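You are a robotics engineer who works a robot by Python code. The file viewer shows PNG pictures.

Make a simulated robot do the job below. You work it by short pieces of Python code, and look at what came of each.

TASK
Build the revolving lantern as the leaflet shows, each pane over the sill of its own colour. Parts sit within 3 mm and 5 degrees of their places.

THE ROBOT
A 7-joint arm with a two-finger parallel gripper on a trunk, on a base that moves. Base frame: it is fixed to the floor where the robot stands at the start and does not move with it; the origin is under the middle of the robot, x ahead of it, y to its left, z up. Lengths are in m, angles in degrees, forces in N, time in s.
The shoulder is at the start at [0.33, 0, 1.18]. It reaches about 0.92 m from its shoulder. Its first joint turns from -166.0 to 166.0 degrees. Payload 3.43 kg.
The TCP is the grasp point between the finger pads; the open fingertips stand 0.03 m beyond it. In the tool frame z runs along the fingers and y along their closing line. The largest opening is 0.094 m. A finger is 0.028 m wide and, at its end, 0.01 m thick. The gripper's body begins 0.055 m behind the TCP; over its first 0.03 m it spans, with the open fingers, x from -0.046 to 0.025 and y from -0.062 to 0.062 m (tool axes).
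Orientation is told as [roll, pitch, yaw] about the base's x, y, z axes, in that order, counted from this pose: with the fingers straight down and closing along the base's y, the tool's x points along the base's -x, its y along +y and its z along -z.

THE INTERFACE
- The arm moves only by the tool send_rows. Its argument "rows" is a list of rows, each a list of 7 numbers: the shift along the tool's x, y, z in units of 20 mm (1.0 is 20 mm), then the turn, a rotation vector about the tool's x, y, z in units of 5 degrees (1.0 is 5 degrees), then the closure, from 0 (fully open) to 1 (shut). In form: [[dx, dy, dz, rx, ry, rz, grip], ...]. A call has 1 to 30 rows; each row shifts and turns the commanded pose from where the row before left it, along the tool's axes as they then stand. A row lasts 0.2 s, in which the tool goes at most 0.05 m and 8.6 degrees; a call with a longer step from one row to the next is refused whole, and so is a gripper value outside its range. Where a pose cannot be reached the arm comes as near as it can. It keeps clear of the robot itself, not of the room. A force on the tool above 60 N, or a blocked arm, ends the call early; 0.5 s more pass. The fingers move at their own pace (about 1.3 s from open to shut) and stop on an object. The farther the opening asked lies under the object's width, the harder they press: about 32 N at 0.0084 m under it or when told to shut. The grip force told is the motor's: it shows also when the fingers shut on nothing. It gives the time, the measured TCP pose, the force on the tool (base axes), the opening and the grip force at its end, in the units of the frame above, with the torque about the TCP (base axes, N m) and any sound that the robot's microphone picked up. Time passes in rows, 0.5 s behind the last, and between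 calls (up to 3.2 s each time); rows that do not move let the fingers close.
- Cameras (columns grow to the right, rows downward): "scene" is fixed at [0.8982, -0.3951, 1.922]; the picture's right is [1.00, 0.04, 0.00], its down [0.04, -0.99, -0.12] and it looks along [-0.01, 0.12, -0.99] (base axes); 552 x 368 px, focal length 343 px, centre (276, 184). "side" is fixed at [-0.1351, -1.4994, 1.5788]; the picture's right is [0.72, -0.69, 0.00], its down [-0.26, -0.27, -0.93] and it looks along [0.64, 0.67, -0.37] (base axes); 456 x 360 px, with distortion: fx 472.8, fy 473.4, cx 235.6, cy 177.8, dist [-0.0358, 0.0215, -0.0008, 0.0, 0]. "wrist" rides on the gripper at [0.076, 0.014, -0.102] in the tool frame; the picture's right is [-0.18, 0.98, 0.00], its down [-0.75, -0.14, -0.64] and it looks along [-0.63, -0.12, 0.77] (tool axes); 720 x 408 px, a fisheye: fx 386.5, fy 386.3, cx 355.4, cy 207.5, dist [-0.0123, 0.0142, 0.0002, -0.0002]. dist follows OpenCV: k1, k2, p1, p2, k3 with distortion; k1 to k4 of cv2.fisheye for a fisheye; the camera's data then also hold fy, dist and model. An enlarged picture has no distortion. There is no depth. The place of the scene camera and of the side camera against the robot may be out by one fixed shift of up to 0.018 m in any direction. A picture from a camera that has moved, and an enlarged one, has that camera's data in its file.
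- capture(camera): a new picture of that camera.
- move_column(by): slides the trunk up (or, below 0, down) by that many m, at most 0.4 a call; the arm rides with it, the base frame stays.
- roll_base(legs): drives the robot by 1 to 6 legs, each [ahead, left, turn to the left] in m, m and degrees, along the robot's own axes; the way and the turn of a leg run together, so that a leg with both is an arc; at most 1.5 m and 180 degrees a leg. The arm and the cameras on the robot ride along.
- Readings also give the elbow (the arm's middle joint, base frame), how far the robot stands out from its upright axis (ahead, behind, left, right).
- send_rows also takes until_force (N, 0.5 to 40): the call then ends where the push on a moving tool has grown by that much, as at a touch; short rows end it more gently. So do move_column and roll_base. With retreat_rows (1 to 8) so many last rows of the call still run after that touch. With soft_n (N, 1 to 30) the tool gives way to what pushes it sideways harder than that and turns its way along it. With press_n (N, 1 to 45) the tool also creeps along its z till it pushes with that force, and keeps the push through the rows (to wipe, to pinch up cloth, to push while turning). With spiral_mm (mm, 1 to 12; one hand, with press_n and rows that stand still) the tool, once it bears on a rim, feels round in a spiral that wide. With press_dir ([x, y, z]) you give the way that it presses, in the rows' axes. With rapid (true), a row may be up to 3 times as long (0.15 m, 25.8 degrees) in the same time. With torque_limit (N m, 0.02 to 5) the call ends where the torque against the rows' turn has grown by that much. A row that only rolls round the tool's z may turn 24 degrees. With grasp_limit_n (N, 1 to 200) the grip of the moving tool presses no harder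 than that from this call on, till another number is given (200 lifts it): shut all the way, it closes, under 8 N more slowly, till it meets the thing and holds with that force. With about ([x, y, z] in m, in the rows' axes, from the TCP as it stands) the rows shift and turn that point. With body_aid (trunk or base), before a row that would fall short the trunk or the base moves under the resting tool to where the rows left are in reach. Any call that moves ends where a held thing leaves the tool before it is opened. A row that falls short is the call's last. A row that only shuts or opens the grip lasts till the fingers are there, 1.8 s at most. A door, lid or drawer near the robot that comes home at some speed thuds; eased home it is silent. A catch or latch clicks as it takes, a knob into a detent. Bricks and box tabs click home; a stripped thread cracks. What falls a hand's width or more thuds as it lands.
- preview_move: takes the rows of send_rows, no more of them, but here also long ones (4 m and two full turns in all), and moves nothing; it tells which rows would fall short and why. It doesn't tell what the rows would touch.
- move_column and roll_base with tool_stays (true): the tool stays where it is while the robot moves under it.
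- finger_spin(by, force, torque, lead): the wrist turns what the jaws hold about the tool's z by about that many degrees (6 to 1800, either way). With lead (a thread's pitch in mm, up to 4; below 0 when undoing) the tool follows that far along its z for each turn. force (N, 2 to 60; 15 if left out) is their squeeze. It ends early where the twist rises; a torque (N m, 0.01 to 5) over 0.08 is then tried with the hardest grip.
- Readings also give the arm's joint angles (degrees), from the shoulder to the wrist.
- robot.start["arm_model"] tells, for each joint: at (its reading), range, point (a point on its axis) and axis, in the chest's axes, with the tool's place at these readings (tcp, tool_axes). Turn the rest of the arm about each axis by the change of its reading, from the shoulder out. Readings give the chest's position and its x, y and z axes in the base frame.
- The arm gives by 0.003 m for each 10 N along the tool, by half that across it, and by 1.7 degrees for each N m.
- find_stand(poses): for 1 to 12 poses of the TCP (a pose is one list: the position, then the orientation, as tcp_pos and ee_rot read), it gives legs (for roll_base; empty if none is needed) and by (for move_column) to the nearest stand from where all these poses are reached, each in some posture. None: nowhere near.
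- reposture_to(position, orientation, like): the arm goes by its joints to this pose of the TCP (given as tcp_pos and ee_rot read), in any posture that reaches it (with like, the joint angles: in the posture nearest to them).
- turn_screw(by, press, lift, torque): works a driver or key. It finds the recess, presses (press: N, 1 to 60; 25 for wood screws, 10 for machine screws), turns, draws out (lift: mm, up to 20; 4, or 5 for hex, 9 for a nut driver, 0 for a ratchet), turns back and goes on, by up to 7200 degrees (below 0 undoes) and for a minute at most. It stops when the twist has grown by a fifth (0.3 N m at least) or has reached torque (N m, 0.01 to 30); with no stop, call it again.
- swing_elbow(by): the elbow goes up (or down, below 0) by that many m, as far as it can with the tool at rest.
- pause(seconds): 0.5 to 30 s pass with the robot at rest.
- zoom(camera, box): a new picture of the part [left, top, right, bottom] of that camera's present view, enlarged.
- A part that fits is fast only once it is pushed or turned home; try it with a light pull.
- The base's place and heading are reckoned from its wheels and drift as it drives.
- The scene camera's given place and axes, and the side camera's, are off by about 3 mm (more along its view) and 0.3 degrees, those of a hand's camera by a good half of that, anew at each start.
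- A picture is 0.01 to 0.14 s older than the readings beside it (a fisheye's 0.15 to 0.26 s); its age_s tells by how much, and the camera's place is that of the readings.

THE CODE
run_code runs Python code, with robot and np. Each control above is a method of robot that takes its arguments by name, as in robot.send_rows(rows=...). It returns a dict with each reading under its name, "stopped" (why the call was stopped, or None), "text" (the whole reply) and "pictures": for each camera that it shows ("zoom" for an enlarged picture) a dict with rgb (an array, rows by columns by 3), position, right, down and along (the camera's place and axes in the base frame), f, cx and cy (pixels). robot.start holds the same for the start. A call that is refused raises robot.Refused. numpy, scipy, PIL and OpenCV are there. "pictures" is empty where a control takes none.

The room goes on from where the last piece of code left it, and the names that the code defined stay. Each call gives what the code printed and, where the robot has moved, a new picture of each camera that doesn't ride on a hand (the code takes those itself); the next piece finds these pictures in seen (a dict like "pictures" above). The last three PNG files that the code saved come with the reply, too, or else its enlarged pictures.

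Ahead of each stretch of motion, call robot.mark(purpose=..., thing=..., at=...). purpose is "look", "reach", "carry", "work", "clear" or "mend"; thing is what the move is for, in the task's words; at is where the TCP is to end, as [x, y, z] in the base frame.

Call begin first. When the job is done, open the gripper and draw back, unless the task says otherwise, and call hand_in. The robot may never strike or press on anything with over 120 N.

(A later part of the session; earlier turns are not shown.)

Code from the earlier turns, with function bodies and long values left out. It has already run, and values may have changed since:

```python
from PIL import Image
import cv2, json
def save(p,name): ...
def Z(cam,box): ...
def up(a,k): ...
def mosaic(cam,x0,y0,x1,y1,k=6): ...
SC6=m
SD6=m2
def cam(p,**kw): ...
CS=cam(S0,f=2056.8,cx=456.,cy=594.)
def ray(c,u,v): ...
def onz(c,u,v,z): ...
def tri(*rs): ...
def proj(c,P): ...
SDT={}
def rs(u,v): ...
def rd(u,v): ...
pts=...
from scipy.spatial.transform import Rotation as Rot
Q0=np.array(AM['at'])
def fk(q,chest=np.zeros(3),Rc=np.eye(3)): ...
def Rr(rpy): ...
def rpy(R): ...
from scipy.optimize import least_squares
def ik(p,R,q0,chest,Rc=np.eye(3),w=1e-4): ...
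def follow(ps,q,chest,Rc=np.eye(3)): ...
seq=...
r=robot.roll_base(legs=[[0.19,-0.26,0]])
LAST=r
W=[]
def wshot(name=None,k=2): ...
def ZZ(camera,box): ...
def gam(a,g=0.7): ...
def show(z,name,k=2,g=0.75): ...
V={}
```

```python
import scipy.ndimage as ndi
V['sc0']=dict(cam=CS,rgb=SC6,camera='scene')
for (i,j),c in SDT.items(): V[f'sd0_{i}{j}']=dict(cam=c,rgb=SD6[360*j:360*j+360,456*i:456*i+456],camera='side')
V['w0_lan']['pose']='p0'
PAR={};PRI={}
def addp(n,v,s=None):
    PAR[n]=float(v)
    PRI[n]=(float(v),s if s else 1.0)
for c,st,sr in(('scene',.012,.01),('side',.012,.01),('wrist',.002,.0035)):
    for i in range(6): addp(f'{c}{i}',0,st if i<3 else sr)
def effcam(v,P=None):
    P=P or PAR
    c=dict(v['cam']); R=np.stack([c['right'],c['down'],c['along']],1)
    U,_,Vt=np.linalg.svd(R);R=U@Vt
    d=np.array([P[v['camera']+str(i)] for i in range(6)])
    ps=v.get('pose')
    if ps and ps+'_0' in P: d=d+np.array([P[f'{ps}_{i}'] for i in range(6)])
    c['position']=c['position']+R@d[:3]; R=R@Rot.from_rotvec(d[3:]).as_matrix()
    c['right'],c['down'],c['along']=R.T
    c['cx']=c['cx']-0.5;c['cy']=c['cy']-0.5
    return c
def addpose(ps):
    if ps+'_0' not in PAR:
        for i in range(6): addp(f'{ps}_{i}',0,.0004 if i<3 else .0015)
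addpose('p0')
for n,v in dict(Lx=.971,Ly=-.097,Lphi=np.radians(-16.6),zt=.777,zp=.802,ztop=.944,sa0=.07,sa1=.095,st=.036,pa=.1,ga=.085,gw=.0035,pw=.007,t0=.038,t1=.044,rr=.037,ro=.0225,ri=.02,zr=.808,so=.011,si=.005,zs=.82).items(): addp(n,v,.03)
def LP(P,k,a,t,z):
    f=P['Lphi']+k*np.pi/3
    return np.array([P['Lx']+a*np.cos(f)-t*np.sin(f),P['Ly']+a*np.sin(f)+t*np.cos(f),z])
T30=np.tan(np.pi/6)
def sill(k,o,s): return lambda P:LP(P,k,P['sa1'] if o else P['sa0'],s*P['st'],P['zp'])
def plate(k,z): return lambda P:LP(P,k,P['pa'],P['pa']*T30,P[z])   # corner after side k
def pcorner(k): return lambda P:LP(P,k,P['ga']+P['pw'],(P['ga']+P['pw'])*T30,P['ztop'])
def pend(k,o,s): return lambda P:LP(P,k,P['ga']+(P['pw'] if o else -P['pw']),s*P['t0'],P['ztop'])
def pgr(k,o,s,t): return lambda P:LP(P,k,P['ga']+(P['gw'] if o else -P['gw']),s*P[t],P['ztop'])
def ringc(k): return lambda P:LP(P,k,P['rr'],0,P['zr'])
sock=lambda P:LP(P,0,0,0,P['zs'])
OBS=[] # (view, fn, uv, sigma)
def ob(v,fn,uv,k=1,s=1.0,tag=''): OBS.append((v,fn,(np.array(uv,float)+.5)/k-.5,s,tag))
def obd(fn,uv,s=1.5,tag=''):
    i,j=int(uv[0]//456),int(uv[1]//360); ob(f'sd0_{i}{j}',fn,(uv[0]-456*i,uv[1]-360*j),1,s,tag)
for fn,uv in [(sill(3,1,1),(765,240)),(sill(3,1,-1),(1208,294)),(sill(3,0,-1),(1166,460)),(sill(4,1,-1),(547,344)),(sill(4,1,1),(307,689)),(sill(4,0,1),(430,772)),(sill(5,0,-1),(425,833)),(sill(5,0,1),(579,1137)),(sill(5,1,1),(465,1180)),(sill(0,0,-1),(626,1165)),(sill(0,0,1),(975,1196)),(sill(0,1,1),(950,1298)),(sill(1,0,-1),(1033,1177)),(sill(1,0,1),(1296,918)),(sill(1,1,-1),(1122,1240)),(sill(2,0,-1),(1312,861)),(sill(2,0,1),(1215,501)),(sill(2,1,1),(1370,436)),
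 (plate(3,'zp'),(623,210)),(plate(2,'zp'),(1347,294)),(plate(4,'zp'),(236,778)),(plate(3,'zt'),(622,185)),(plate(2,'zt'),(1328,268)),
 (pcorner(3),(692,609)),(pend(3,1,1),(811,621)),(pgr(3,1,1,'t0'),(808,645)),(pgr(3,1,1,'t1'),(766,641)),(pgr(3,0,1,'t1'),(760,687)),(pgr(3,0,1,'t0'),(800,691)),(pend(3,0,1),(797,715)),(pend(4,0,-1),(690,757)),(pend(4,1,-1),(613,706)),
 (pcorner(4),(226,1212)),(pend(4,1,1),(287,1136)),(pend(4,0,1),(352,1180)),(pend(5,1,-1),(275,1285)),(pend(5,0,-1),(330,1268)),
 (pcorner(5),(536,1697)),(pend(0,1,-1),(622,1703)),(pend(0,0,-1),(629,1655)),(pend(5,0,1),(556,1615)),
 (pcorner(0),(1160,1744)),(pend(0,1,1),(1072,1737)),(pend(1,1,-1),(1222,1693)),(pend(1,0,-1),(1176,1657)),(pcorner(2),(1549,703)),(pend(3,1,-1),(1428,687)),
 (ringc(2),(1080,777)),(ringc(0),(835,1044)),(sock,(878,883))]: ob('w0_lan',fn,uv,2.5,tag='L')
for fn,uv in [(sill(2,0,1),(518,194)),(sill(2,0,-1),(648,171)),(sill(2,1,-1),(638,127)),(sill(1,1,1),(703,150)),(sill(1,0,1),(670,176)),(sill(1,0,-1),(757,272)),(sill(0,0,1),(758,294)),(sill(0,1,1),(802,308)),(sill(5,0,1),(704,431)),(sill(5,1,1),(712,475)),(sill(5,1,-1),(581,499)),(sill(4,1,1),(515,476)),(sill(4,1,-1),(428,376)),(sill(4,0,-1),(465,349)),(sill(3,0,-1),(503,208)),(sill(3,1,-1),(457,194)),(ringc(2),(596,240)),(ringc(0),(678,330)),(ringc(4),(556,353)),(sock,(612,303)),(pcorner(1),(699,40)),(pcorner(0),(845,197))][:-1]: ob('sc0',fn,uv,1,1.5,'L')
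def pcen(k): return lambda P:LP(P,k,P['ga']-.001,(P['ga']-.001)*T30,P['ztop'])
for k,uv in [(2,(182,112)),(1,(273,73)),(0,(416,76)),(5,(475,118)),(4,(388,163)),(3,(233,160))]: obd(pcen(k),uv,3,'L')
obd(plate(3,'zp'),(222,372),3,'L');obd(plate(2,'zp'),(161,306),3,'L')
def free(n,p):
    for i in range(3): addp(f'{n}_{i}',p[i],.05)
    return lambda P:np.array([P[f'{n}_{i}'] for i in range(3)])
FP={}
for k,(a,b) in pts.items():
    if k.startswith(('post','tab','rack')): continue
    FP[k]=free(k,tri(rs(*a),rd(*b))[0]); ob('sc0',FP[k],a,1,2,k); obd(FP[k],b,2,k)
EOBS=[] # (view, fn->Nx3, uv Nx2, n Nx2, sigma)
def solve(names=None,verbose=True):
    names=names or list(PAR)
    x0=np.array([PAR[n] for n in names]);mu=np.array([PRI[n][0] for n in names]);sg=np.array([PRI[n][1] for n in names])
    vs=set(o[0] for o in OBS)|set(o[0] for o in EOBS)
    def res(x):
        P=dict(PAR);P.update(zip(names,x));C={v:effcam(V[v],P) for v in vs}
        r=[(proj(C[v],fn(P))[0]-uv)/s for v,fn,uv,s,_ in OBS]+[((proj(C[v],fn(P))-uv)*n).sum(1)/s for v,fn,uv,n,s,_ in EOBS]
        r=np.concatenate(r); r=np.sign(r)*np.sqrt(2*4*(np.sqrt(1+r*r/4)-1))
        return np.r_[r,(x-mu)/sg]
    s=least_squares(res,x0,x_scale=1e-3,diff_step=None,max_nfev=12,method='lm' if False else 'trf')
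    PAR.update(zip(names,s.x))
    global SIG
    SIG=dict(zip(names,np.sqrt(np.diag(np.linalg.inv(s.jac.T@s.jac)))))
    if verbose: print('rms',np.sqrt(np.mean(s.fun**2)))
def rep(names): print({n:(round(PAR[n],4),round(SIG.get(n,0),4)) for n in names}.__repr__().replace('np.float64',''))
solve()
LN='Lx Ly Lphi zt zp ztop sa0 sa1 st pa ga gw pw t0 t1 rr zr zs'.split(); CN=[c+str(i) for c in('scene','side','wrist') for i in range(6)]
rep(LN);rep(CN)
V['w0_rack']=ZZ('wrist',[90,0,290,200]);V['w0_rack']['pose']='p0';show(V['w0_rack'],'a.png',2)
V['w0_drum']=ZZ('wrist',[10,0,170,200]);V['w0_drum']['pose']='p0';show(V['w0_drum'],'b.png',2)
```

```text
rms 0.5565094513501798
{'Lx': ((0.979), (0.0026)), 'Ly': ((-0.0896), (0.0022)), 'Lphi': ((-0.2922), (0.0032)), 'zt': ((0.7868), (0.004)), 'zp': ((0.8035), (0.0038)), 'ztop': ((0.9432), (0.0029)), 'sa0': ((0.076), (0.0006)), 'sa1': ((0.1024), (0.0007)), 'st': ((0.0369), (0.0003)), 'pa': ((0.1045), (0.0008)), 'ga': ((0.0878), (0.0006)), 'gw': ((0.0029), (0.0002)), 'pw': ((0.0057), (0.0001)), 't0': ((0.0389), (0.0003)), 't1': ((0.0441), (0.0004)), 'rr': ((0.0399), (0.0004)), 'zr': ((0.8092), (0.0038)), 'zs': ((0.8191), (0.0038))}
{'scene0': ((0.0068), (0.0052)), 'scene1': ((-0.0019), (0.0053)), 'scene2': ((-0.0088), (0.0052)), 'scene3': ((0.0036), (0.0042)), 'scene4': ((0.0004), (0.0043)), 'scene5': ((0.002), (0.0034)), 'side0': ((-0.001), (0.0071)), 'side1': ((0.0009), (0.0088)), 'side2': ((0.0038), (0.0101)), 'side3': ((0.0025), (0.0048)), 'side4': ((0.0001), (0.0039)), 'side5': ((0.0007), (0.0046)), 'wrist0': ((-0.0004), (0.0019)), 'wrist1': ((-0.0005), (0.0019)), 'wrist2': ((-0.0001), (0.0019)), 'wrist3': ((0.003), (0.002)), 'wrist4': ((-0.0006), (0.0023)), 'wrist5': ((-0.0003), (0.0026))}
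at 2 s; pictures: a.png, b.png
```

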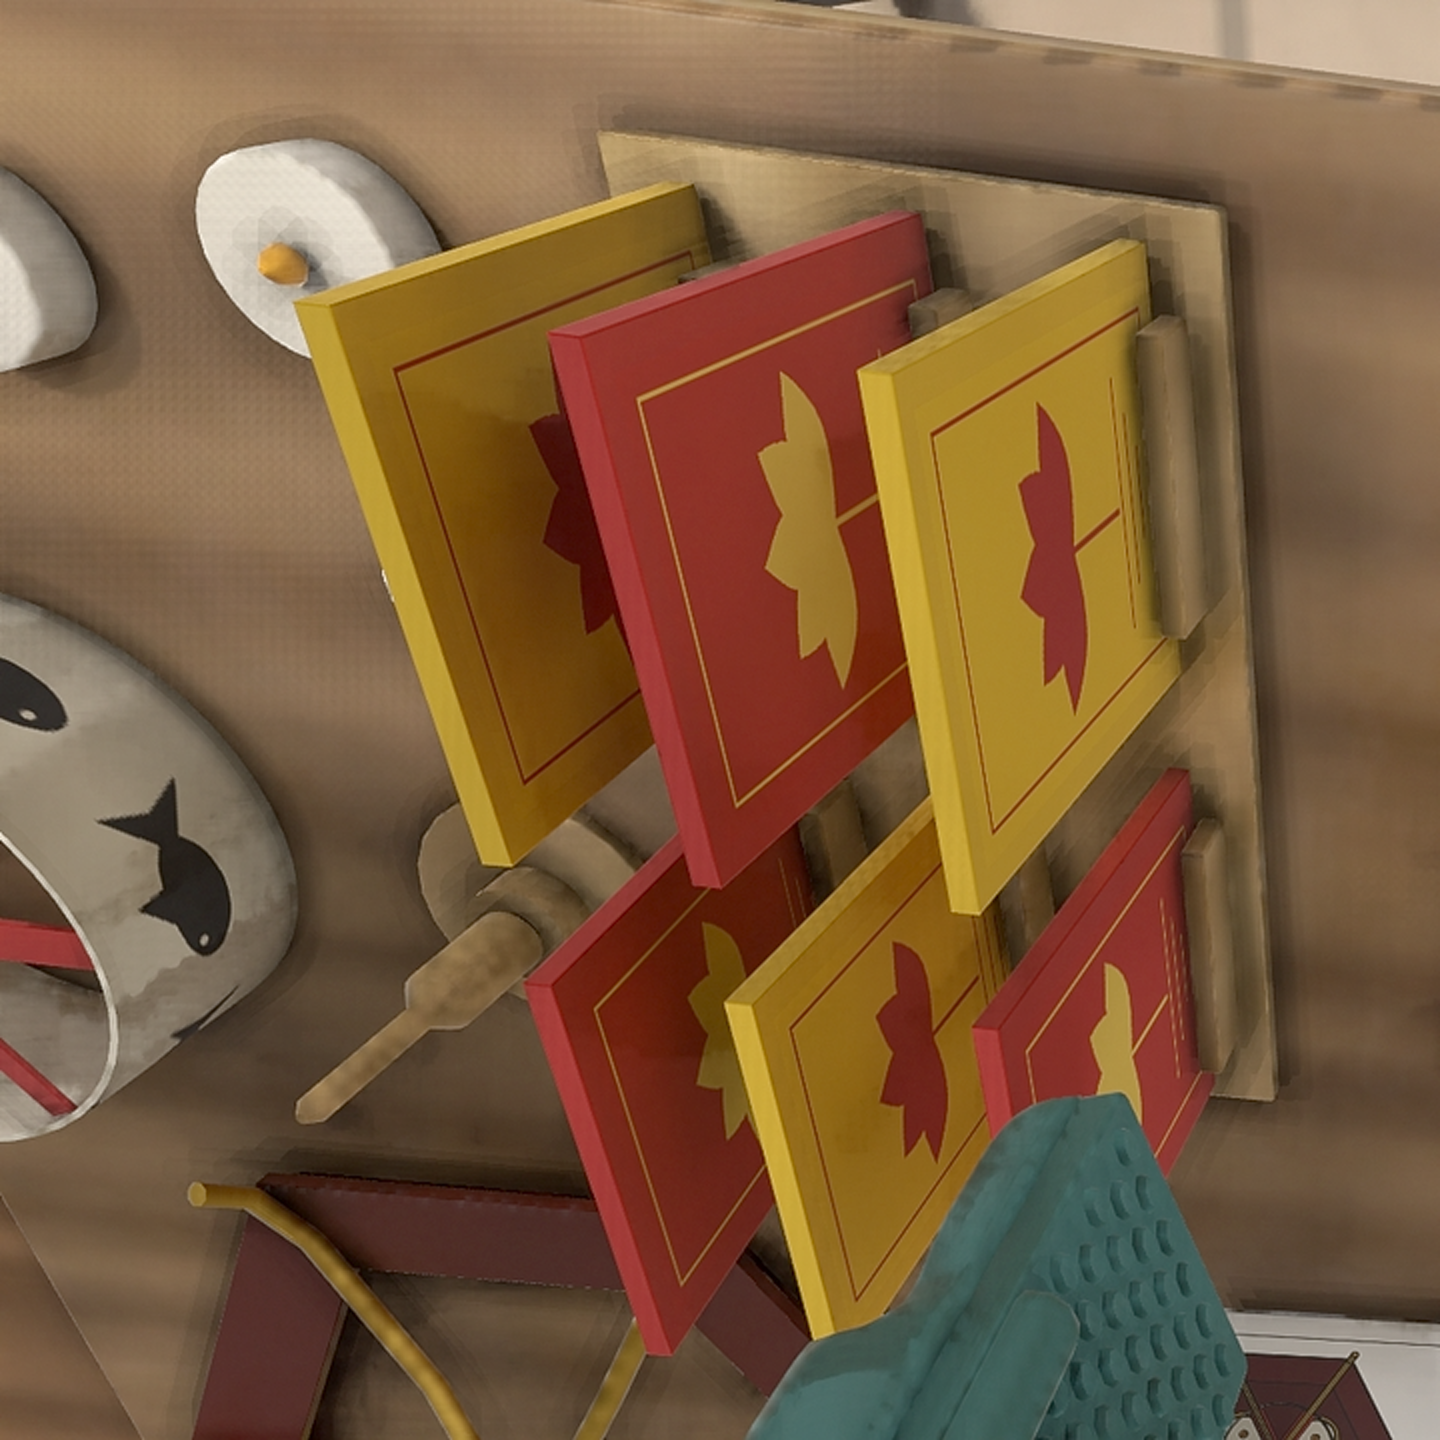

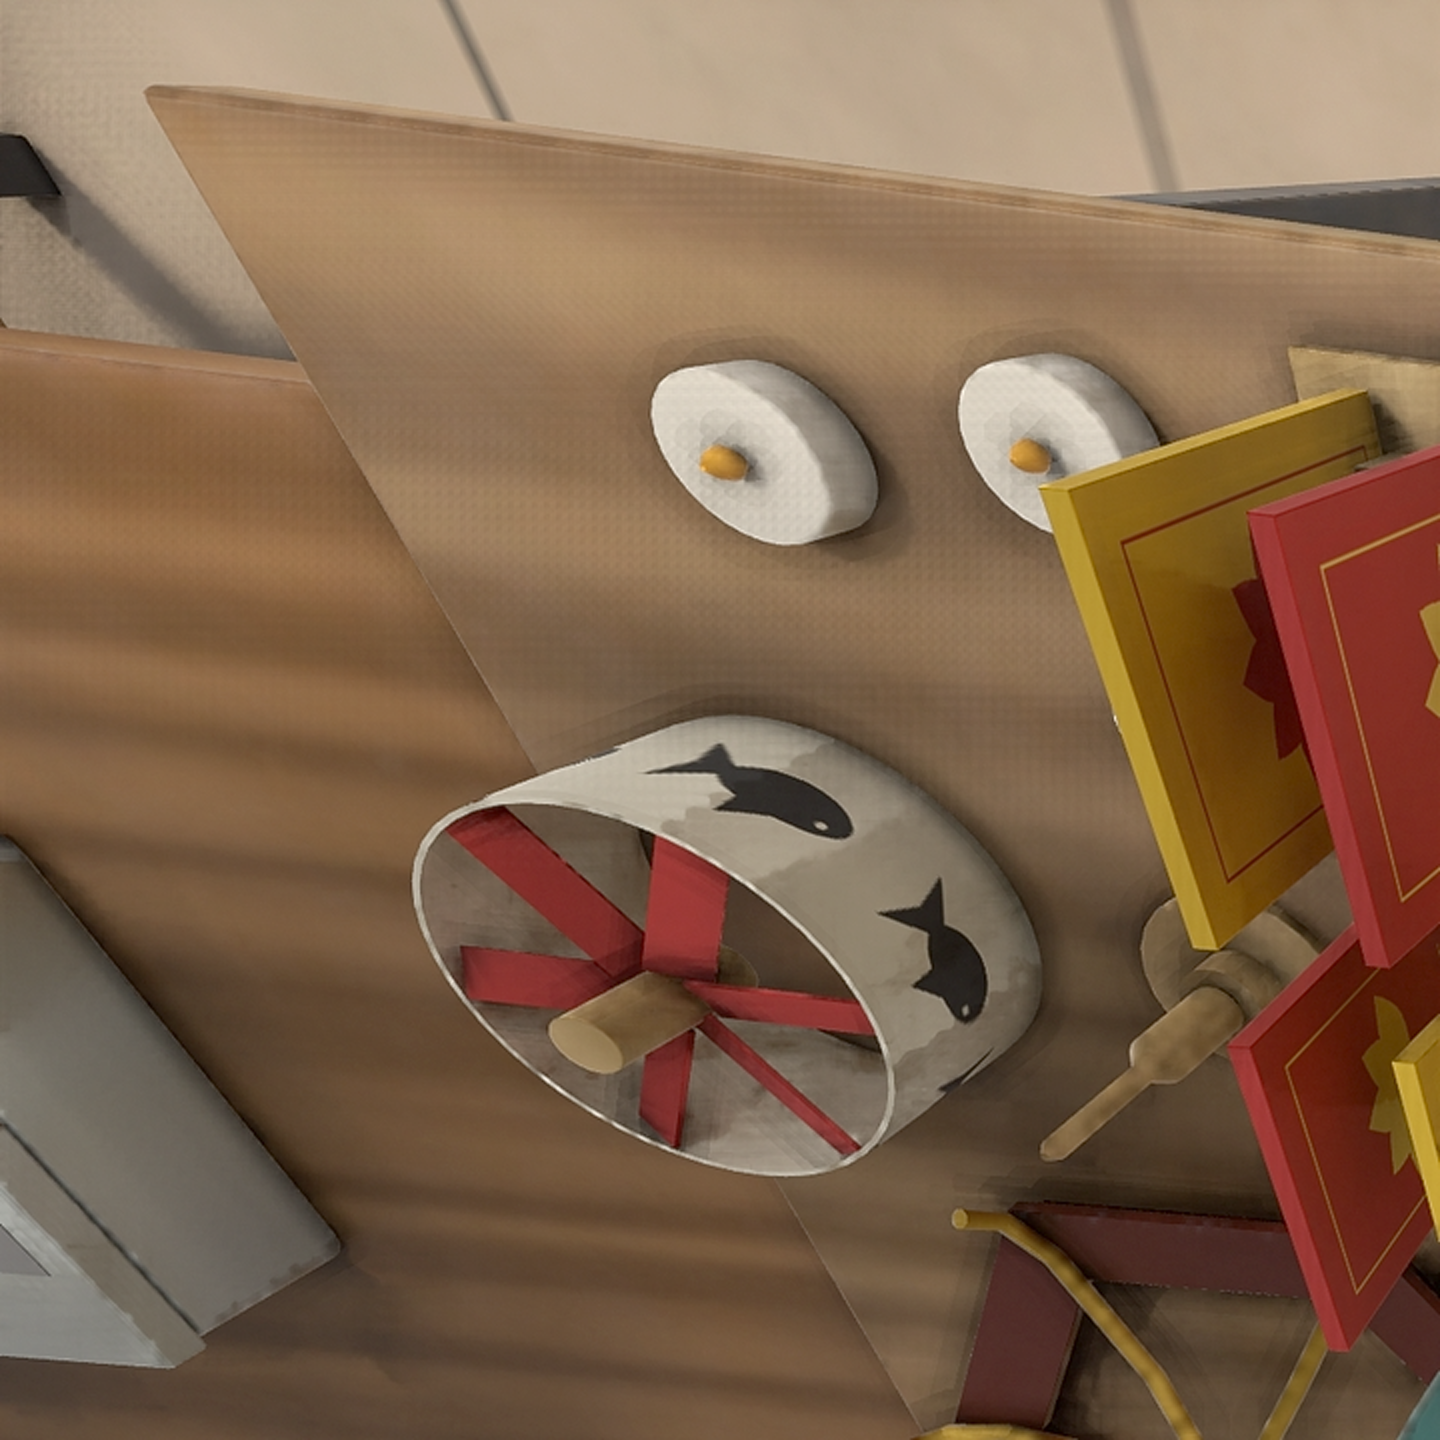

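```python
PN=['Y1','R2','Y3','R1','Y2','R3']
OBS[:]=[o for o in OBS if not o[4][:2] in PN]
for n in PN:
    a,b=FP[n+' TL'](PAR),FP[n+' TR'](PAR)
    for s in(' TL',' TR'):
        for i in range(3): PAR.pop(f'{n}{s}_{i}')
    addp(n+'x',(a+b)[0]/2,.02);addp(n+'y',(a+b)[1]/2,.02);addp(n+'f',-.292,.03);addp(n+'l',0,.03)
addp('Pw',.043,.01);addp('Pt',.0025,.003);addp('Ph',.139,.02);addp('Pz',.93,.02)
def PP(P,n,su,sv,d):  # su along width, sv across, d = 0 top .. 1 bottom ; x,y = top centre
    f=P[n+'f'];e=np.array([np.cos(f),np.sin(f),0]);m=np.array([-np.sin(f),np.cos(f),0])
    return np.array([P[n+'x'],P[n+'y'],P['Pz']])+su*P['Pw']*e+(sv*P['Pt']-d*P['Ph']*P[n+'l'])*m-np.array([0,0,d*P['Ph']])
def pp(n,su,sv,d=0): return lambda P:PP(P,n,su,sv,d)
for n in PN:
    for su,s in((-1,' TL'),(1,' TR')):
        a,b=pts[n+s]; ob('sc0',pp(n,su,0),a,1,2,n); obd(pp(n,su,0),b,2,n)
for n,L in dict(Y3=[(294,302),(329,308),(482,864),(514,866),(670,181),(693,184)],R2=[(548,334),(581,339),(694,886),(721,889),(896,211),(917,214)],Y1=[(858,370),(890,376),(952,912),(980,915),(1123,238),(1143,242)],R3=[(526,984),(553,987),(647,1353),(671,1356)],Y2=[(724,1002),(750,1006)],R1=[(973,1028),(997,1031),None,None,(1172,768),(1188,770)]).items():
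    for uv,a in zip(L,[(-1,-1,0),(-1,1,0),(1,-1,0),(1,1,0),(-1,-1,1),(-1,1,1)]):
        if uv: ob('w0_rack',pp(n,*a),uv,2,1,n)
obd(pp('Y3',-1,-1,1),(317,553),2,'Y3');obd(pp('R3',-1,-1,1),(487,515),2,'R3');obd(pp('R2',-1,-1,1),(287,519),2,'R2');obd(pp('Y1',-1,-1,1),(261,487),2,'Y1');obd(pp('Y2',-1,-1,1),(458,482),3,'Y2')
ob('w0_rack',FP['spindle tip'],(299,1117),2,2,'spindle tip');ob('w0_rack',FP['rooftip2'],(197,1193),2,1.5,'rooftip2');ob('w0_drum',FP['rooftip2'],(960,1218),2,1.5,'rooftip2')
ob('w0_drum',FP['drum knob'],(585,1043),2,1.5,'drum knob');ob('w0_drum',FP['flameC'],(702,462),2,2,'flameC');ob('w0_drum',FP['flameA'],(1012,455),2,2,'flameA')
solve();rep(LN);rep(CN);rep(['Pw','Pt','Ph','Pz']+[n+s for n in PN for s in 'xyfl'])
for k in FP:
    if k[:2] not in PN: print(k,FP[k](PAR))
```

```text
rms 1.2139161245739876
{'Lx': ((0.9792), (0.0025)), 'Ly': ((-0.0891), (0.0021)), 'Lphi': ((-0.2908), (0.0031)), 'zt': ((0.7849), (0.0039)), 'zp': ((0.8016), (0.0036)), 'ztop': ((0.942), (0.0029)), 'sa0': ((0.0762), (0.0005)), 'sa1': ((0.1027), (0.0007)), 'st': ((0.037), (0.0003)), 'pa': ((0.1048), (0.0007)), 'ga': ((0.0879), (0.0006)), 'gw': ((0.0029), (0.0002)), 'pw': ((0.0057), (0.0001)), 't0': ((0.0389), (0.0003)), 't1': ((0.0442), (0.0004)), 'rr': ((0.04), (0.0004)), 'zr': ((0.8073), (0.0036)), 'zs': ((0.8173), (0.0036))}
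{'scene0': ((0.0074), (0.0037)), 'scene1': ((-0.0052), (0.0037)), 'scene2': ((-0.0118), (0.0049)), 'scene3': ((0.0005), (0.0028)), 'scene4': ((-0.0004), (0.003)), 'scene5': ((0.0031), (0.0032)), 'side0': ((-0.0054), (0.0063)), 'side1': ((-0.0081), (0.0058)), 'side2': ((0.0023), (0.01)), 'side3': ((-0.0021), (0.0032)), 'side4': ((0.0024), (0.0034)), 'side5': ((-0.0047), (0.0028)), 'wrist0': ((-0.0004), (0.0019)), 'wrist1': ((-0.0005), (0.0019)), 'wrist2': ((0.0004), (0.0019)), 'wrist3': ((0.0043), (0.0017)), 'wrist4': ((0.0002), (0.0022)), 'wrist5': ((-0.0014), (0.0024))}
{'Pw': ((0.0433), (0.0003)), 'Pt': ((0.0024), (0.0001)), 'Ph': ((0.1355), (0.001)), 'Pz': ((0.9275), (0.0028)), 'Y1x': ((0.8305), (0.002)), 'Y1y': ((-0.2645), (0.002)), 'Y1f': ((-0.2941), (0.0047)), 'Y1l': ((-0.0291), (0.0032)), 'R2x': ((0.8175), (0.002)), 'R2y': ((-0.3075), (0.0021)), 'R2f': ((-0.2953), (0.0046)), 'R2l': ((-0.0245), (0.0033)), 'Y3x': ((0.807), (0.0021)), 'Y3y': ((-0.3418), (0.0022)), 'Y3f': ((-0.2945), (0.0048)), 'Y3l': ((0.0389), (0.0033)), 'R1x': ((0.9358), (0.0023)), 'R1y': ((-0.2966), (0.0022)), 'R1f': ((-0.2966), (0.0109)), 'R1l': ((-0.0313), (0.0036)), 'Y2x': ((0.9222), (0.0023)), 'Y2y': ((-0.3397), (0.0023)), 'Y2f': ((-0.3001), (0.0109)), 'Y2l': ((-0.0043), (0.0191)), 'R3x': ((0.912), (0.0023)), 'R3y': ((-0.3738), (0.0024)), 'R3f': ((-0.3021), (0.0052)), 'R3l': ((0.0482), (0.0145))}
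flameA [ 0.7608 -0.4133  0.8132]
flameB [ 0.8258 -0.4183  0.814 ]
flameC [ 0.7482 -0.4878  0.8134]
spindle tip [ 0.9016 -0.4566  0.8929]
drum knob [ 0.856  -0.5664  0.8782]
roof top [ 1.0709 -0.5507  0.8617]
rooftip1 [ 0.9502 -0.5818  0.8129]
rooftip2 [ 0.9259 -0.5192  0.8673]
rooftip3 [ 1.1099 -0.4311  0.8126]
rooftip4 [ 1.1972 -0.523   0.8127]
rooftip5 [ 1.1603 -0.645   0.8133]
rooftip6 [ 1.0371 -0.6734  0.8138]
at 2 s; pictures: none, as the robot has not moved
```

```python
OBS[:]=[(v,FP['rooftip1'],uv,s,'rooftip1') if (t=='rooftip2' and v.startswith('w0')) else (v,f,uv,s,t) for v,f,uv,s,t in OBS]
for k in V:
    if k.startswith('w0'): V[k]['grip']=.094
for n,p in dict(A=(.7608,-.4133),B=(.8258,-.4183),C=(.7482,-.4878)).items(): addp('c'+n+'x',p[0],.02);addp('c'+n+'y',p[1],.02)
addp('cR',.019,.005);addp('cz',.80,.02);addp('cfz',.8135,.02)
OBS[:]=[(v,(lambda n:lambda P:np.array([P['c'+n+'x'],P['c'+n+'y'],P['cfz']]))(t[-1]),uv,s,t) if t.startswith('flame') else (v,f,uv,s,t) for v,f,uv,s,t in OBS]
for n in 'ABC':
    for i in range(3): PAR.pop(f'flame{n}_{i}')
    FP.pop('flame'+n)
addp('Dx',.856,.02);addp('Dy',-.5664,.02);addp('DR',.055,.01);addp('Dz',.852,.02);addp('Kr',.008,.005);addp('Kz',.878,.02)
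def seg(f0,f1,n=6,m=.12):
    s=np.linspace(m,1-m,n)[:,None]
    def g(P): a=f0(P);b=f1(P);return a+(b-a)*s,np.repeat([(b-a)/np.linalg.norm(b-a)],n,0)
    return g
def circ(fc,fr,n=24):
    t=np.linspace(0,2*np.pi,n,endpoint=False);u=np.stack([np.cos(t),np.sin(t),0*t],1);w=np.stack([-np.sin(t),np.cos(t),0*t],1)
    return lambda P:(fc(P)+fr(P)*u,w)
def lantern_curves(floor=True,top=True,rings=(0,2,4),socket=True):
    c=[]
    for k in range(6):
        if floor:
            c+=[seg(sill(k,0,-1),sill(k,0,1),5),seg(sill(k,0,-1),sill(k,1,-1),2,.25),seg(sill(k,0,1),sill(k,1,1),2,.25)]
        if top:
            c+=[seg(pend(k,1,1),pcorner(k),2,.3),seg(pend(k,1,-1),pcorner(k-1),2,.3)]
            for s in(-1,1):
                c+=[seg(pgr(k,o,s,'t0'),pgr(k,o,s,'t1'),1,.5) for o in(0,1)]+[seg(pgr(k,0,s,'t1'),pgr(k,1,s,'t1'),1,.5)]
                c+=[seg(pend(k,0,s),(lambda k,s:lambda P:LP(P,k,P['ga']-P['pw'],s*(P['ga']-P['pw'])*T30,P['ztop']))(k,s),1,.5)]
    for k in rings: c+=[circ(ringc(k),lambda P:P['ro'],14),circ(ringc(k),lambda P:P['ri'],14)]
    if socket: c+=[circ(sock,lambda P:P['so'],12),circ(sock,lambda P:P['si'],12)]
    return c
def pane_curves(n):
    return [seg(pp(n,-1,s),pp(n,1,s),6) for s in(-1,1)]+[seg(pp(n,s,-1),pp(n,s,1),1,.5) for s in(-1,1)]
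def candle_curves(n): return [circ(lambda P:np.array([P['c'+n+'x'],P['c'+n+'y'],P['cz']]),lambda P:P['cR'])]
def drum_curves(): return [circ(lambda P:np.array([P['Dx'],P['Dy'],P['Dz']]),lambda P:P['DR'],30),circ(lambda P:np.array([P['Dx'],P['Dy'],P['Kz']]),lambda P:P['Kr'],12)]
def Rz(f): return np.array([[np.cos(f),-np.sin(f),0],[np.sin(f),np.cos(f),0],[0,0,1]])
INRACK=set(PN);PLACED=set()
def boxes(v):
    P=PAR;B=[]
    for k in range(6):
        R=Rz(P['Lphi']+k*np.pi/3)
        for s in(-1,1): B.append((LP(P,k,P['ga'],s*.046,(P['zp']+P['ztop']-.002)/2),R,np.array([.0065,.008,(P['ztop']-.002-P['zp'])/2])))
        if k in PLACED: B.append((LP(P,k,P['ga'],0,(P['zp']+P['ztop']-.004)/2),R,np.array([.003,.043,(P['ztop']-.004-P['zp'])/2])))
    for n in INRACK: B.append((PP(P,n,0,0,.52),Rz(P[n+'f']),np.array([.044,.005,.065])))
    if v['camera']=='wrist':
        R=Rr(v['rot']);t=v['tcp'];g=v['grip']/2
        for s in(-1,1):
            B.append((t+R@[0,s*(g+.006),0.0],R,np.array([.016,.008,.032])));B.append((t+R@[0,s*(g+.008),-.03],R,np.array([.018,.012,.028])))
        B.append((t+R@[0,0,-.075],R,np.array([.027,.066,.024])))
    return B+v.get('extra',[])
def hidden(o,X,B):
    h=np.zeros(len(X),bool)
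    for c,R,e in B:
        a=(o-c)@R;d=(X-o)@R;d=np.where(abs(d)<1e-9,1e-9,d)
        t1=(-e-a)/d;t2=(e-a)/d;tn=np.minimum(t1,t2).max(1);tf=np.maximum(t1,t2).min(1)
        h|=(tn<tf)&(tn<.999)&(tf>0)
    return h
def edges(vn,curves,tag,w=3,sig=.7,thr=3,occl=True):
    v=V[vn];c=effcam(v);im=v.setdefault('f',ndi.gaussian_filter(np.sqrt(v['rgb']*255.),(.7,.7,0)));H,Wd=im.shape[:2]
    EOBS[:]=[e for e in EOBS if not(e[0]==vn and e[5]==tag)]
    XT=[g(PAR) for g in curves];X=np.vstack([x for x,_ in XT]);T=np.vstack([t for _,t in XT])
    uv=proj(c,X);d=proj(c,X+1e-4*T)-uv;d/=np.linalg.norm(d,axis=1)[:,None];n=np.stack([-d[:,1],d[:,0]],1)
    ok=(uv[:,0]>w+3)&(uv[:,0]<Wd-w-4)&(uv[:,1]>w+3)&(uv[:,1]<H-w-4)&((X-c['position'])@c['along']>0)
    if occl: ok&=~hidden(c['position'],X,boxes(v))
    s=np.arange(-w-1,w+1.01,.25);M=uv.copy()
    for i in np.where(ok)[0]:
        pr=0
        for t in(-1.5,0,1.5):
            q=uv[i]+s[:,None]*n[i]+t*d[i];pr=pr+np.stack([ndi.map_coordinates(im[...,ch],[q[:,1],q[:,0]],order=1) for ch in range(3)],1)/3
        g=np.linalg.norm(ndi.gaussian_filter1d(pr,2,axis=0,order=1,mode='nearest'),axis=1)*4
        pk=[j for j in range(2,len(s)-2) if g[j]>=g[j-1] and g[j]>g[j+1] and g[j]>thr]
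        if not pk: ok[i]=False;continue
        j=max(pk,key=lambda j:g[j]*np.exp(-(s[j]/w)**2*.7));dd=.5*(g[j-1]-g[j+1])/(g[j-1]-2*g[j]+g[j+1])
        M[i]=uv[i]+(s[j]+dd*.25)*n[i]
    if ok.sum():
        idx=np.where(ok)[0];cum=np.cumsum([0]+[len(x) for x,_ in XT]);use=[k for k in range(len(curves)) if ok[cum[k]:cum[k+1]].any()];sel=np.concatenate([ok[cum[k]:cum[k+1]] for k in use]);cs=[curves[k] for k in use]
        EOBS.append((vn,lambda P:np.vstack([g(P)[0] for g in cs])[sel],M[idx],n[idx],sig,tag))
def overlay(vn,name,k=2,extra=None,crop=None):
    v=V[vn];c=effcam(v);im=np.ascontiguousarray(up(gam(v['rgb'],.75),k))
    def pt(q,col,r=2): cv2.circle(im,(int((q[0]+.5)*k-.5+.5),int((q[1]+.5)*k-.5+.5)),r,col,-1)
    for e in EOBS:
        if e[0]==vn:
            for q,m in zip(proj(c,e[1](PAR)),e[2]): pt(m,(0,0,255),2);pt(q,(0,255,0),1)
    for o in OBS:
        if o[0]==vn: pt(o[2],(255,0,255),2);pt(proj(c,o[1](PAR))[0],(0,255,255),1)
    if extra is not None:
        for q in proj(c,extra): pt(q,(0,255,255),1)
    if crop: im=im[int(crop[1]*k):int(crop[3]*k),int(crop[0]*k):int(crop[2]*k)]
    Image.fromarray(im).save(name)
PAR.update(ro=.0232,ri=.0202,so=.0112,si=.0052)
solve()
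SDK=[k for k in V if k.startswith('sd0')]
import time;t=time.time()
for w in(5,3):
    for vn in['sc0','w0_lan']: edges(vn,lantern_curves(top=vn!='sc0'),'L',w=2.5,sig=.7 if vn!='sc0' else 1)
    for vn in['sc0','w0_rack','w0_drum']+SDK:
        if vn!='w0_drum':
            for n in PN: edges(vn,pane_curves(n),n,w=2.5,sig=1)
        for n in 'ABC': edges(vn,candle_curves(n),'c'+n,w=w,sig=1.5)
        edges(vn,drum_curves(),'D',w=w,sig=1.5)
    solve()
print(time.time()-t)
rep(LN+['ro','ri','so','si']);rep(CN);rep(['Pw','Pt','Ph','Pz']+[n+s for n in PN for s in 'xyfl']);rep('cAx cAy cBx cBy cCx cCy cR cz cfz Dx Dy DR Dz Kr Kz'.split())
overlay('w0_lan','a.png');overlay('sc0','b.png',1.3);overlay('sd0_11','c.png',3)
```

```text
rms 0.5883543875718334
rms 0.5955057238610644
rms 0.5130621546260495
46.55302715301514
{'Lx': ((0.9787), (0.0024)), 'Ly': ((-0.0895), (0.0021)), 'Lphi': ((-0.2924), (0.003)), 'zt': ((0.7861), (0.0035)), 'zp': ((0.8027), (0.0032)), 'ztop': ((0.9424), (0.0026)), 'sa0': ((0.0758), (0.0005)), 'sa1': ((0.1025), (0.0006)), 'st': ((0.0369), (0.0002)), 'pa': ((0.1046), (0.0006)), 'ga': ((0.0877), (0.0005)), 'gw': ((0.003), (0.0001)), 'pw': ((0.006), (0.0001)), 't0': ((0.0388), (0.0003)), 't1': ((0.044), (0.0003)), 'rr': ((0.0399), (0.0002)), 'zr': ((0.8095), (0.0032)), 'zs': ((0.8185), (0.0032)), 'ro': ((0.0229), (0.0001)), 'ri': ((0.0195), (0.0001)), 'so': ((0.011), (0.0001)), 'si': ((0.0051), (0.0001))}
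{'scene0': ((0.0056), (0.0026)), 'scene1': ((-0.0026), (0.0025)), 'scene2': ((-0.0089), (0.0046)), 'scene3': ((0.0028), (0.0013)), 'scene4': ((0.0015), (0.0016)), 'scene5': ((0.0015), (0.0029)), 'side0': ((-0.0003), (0.0055)), 'side1': ((-0.0078), (0.0033)), 'side2': ((0.0022), (0.0095)), 'side3': ((-0.0021), (0.0013)), 'side4': ((-0.0006), (0.003)), 'side5': ((-0.0023), (0.0015)), 'wrist0': ((-0.0003), (0.0019)), 'wrist1': ((-0.0005), (0.0019)), 'wrist2': ((0.0002), (0.0019)), 'wrist3': ((0.0042), (0.0015)), 'wrist4': ((-0.0005), (0.0021)), 'wrist5': ((-0.0005), (0.0024))}
{'Pw': ((0.0433), (0.0003)), 'Pt': ((0.0024), (0.0)), 'Ph': ((0.1356), (0.0009)), 'Pz': ((0.928), (0.0027)), 'Y1x': ((0.8302), (0.002)), 'Y1y': ((-0.2645), (0.002)), 'Y1f': ((-0.2965), (0.0039)), 'Y1l': ((-0.0293), (0.0028)), 'R2x': ((0.817), (0.002)), 'R2y': ((-0.3075), (0.002)), 'R2f': ((-0.2969), (0.0039)), 'R2l': ((-0.0251), (0.0028)), 'Y3x': ((0.8065), (0.002)), 'Y3y': ((-0.3418), (0.0021)), 'Y3f': ((-0.2967), (0.0039)), 'Y3l': ((0.0388), (0.0028)), 'R1x': ((0.9353), (0.0022)), 'R1y': ((-0.2966), (0.0021)), 'R1f': ((-0.2956), (0.0053)), 'R1l': ((-0.0315), (0.0033)), 'Y2x': ((0.9218), (0.0022)), 'Y2y': ((-0.3395), (0.0022)), 'Y2f': ((-0.2973), (0.0047)), 'Y2l': ((-0.0036), (0.0188)), 'R3x': ((0.9115), (0.0022)), 'R3y': ((-0.374), (0.0023)), 'R3f': ((-0.2998), (0.0042)), 'R3l': ((0.0472), (0.0143))}
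{'cAx': ((0.7611), (0.002)), 'cAy': ((-0.4131), (0.0023)), 'cBx': ((0.826), (0.0021)), 'cBy': ((-0.418), (0.0024)), 'cCx': ((0.7485), (0.0021)), 'cCy': ((-0.488), (0.0026)), 'cR': ((0.0189), (0.0001)), 'cz': ((0.8014), (0.0032)), 'cfz': ((0.8134), (0.0032)), 'Dx': ((0.8563), (0.0023)), 'Dy': ((-0.5673), (0.003)), 'DR': ((0.0542), (0.0003)), 'Dz': ((0.8528), (0.003)), 'Kr': ((0.0081), (0.0002)), 'Kz': ((0.8778), (0.0029))}
at 2 s; pictures: a.png, b.png, c.png
```

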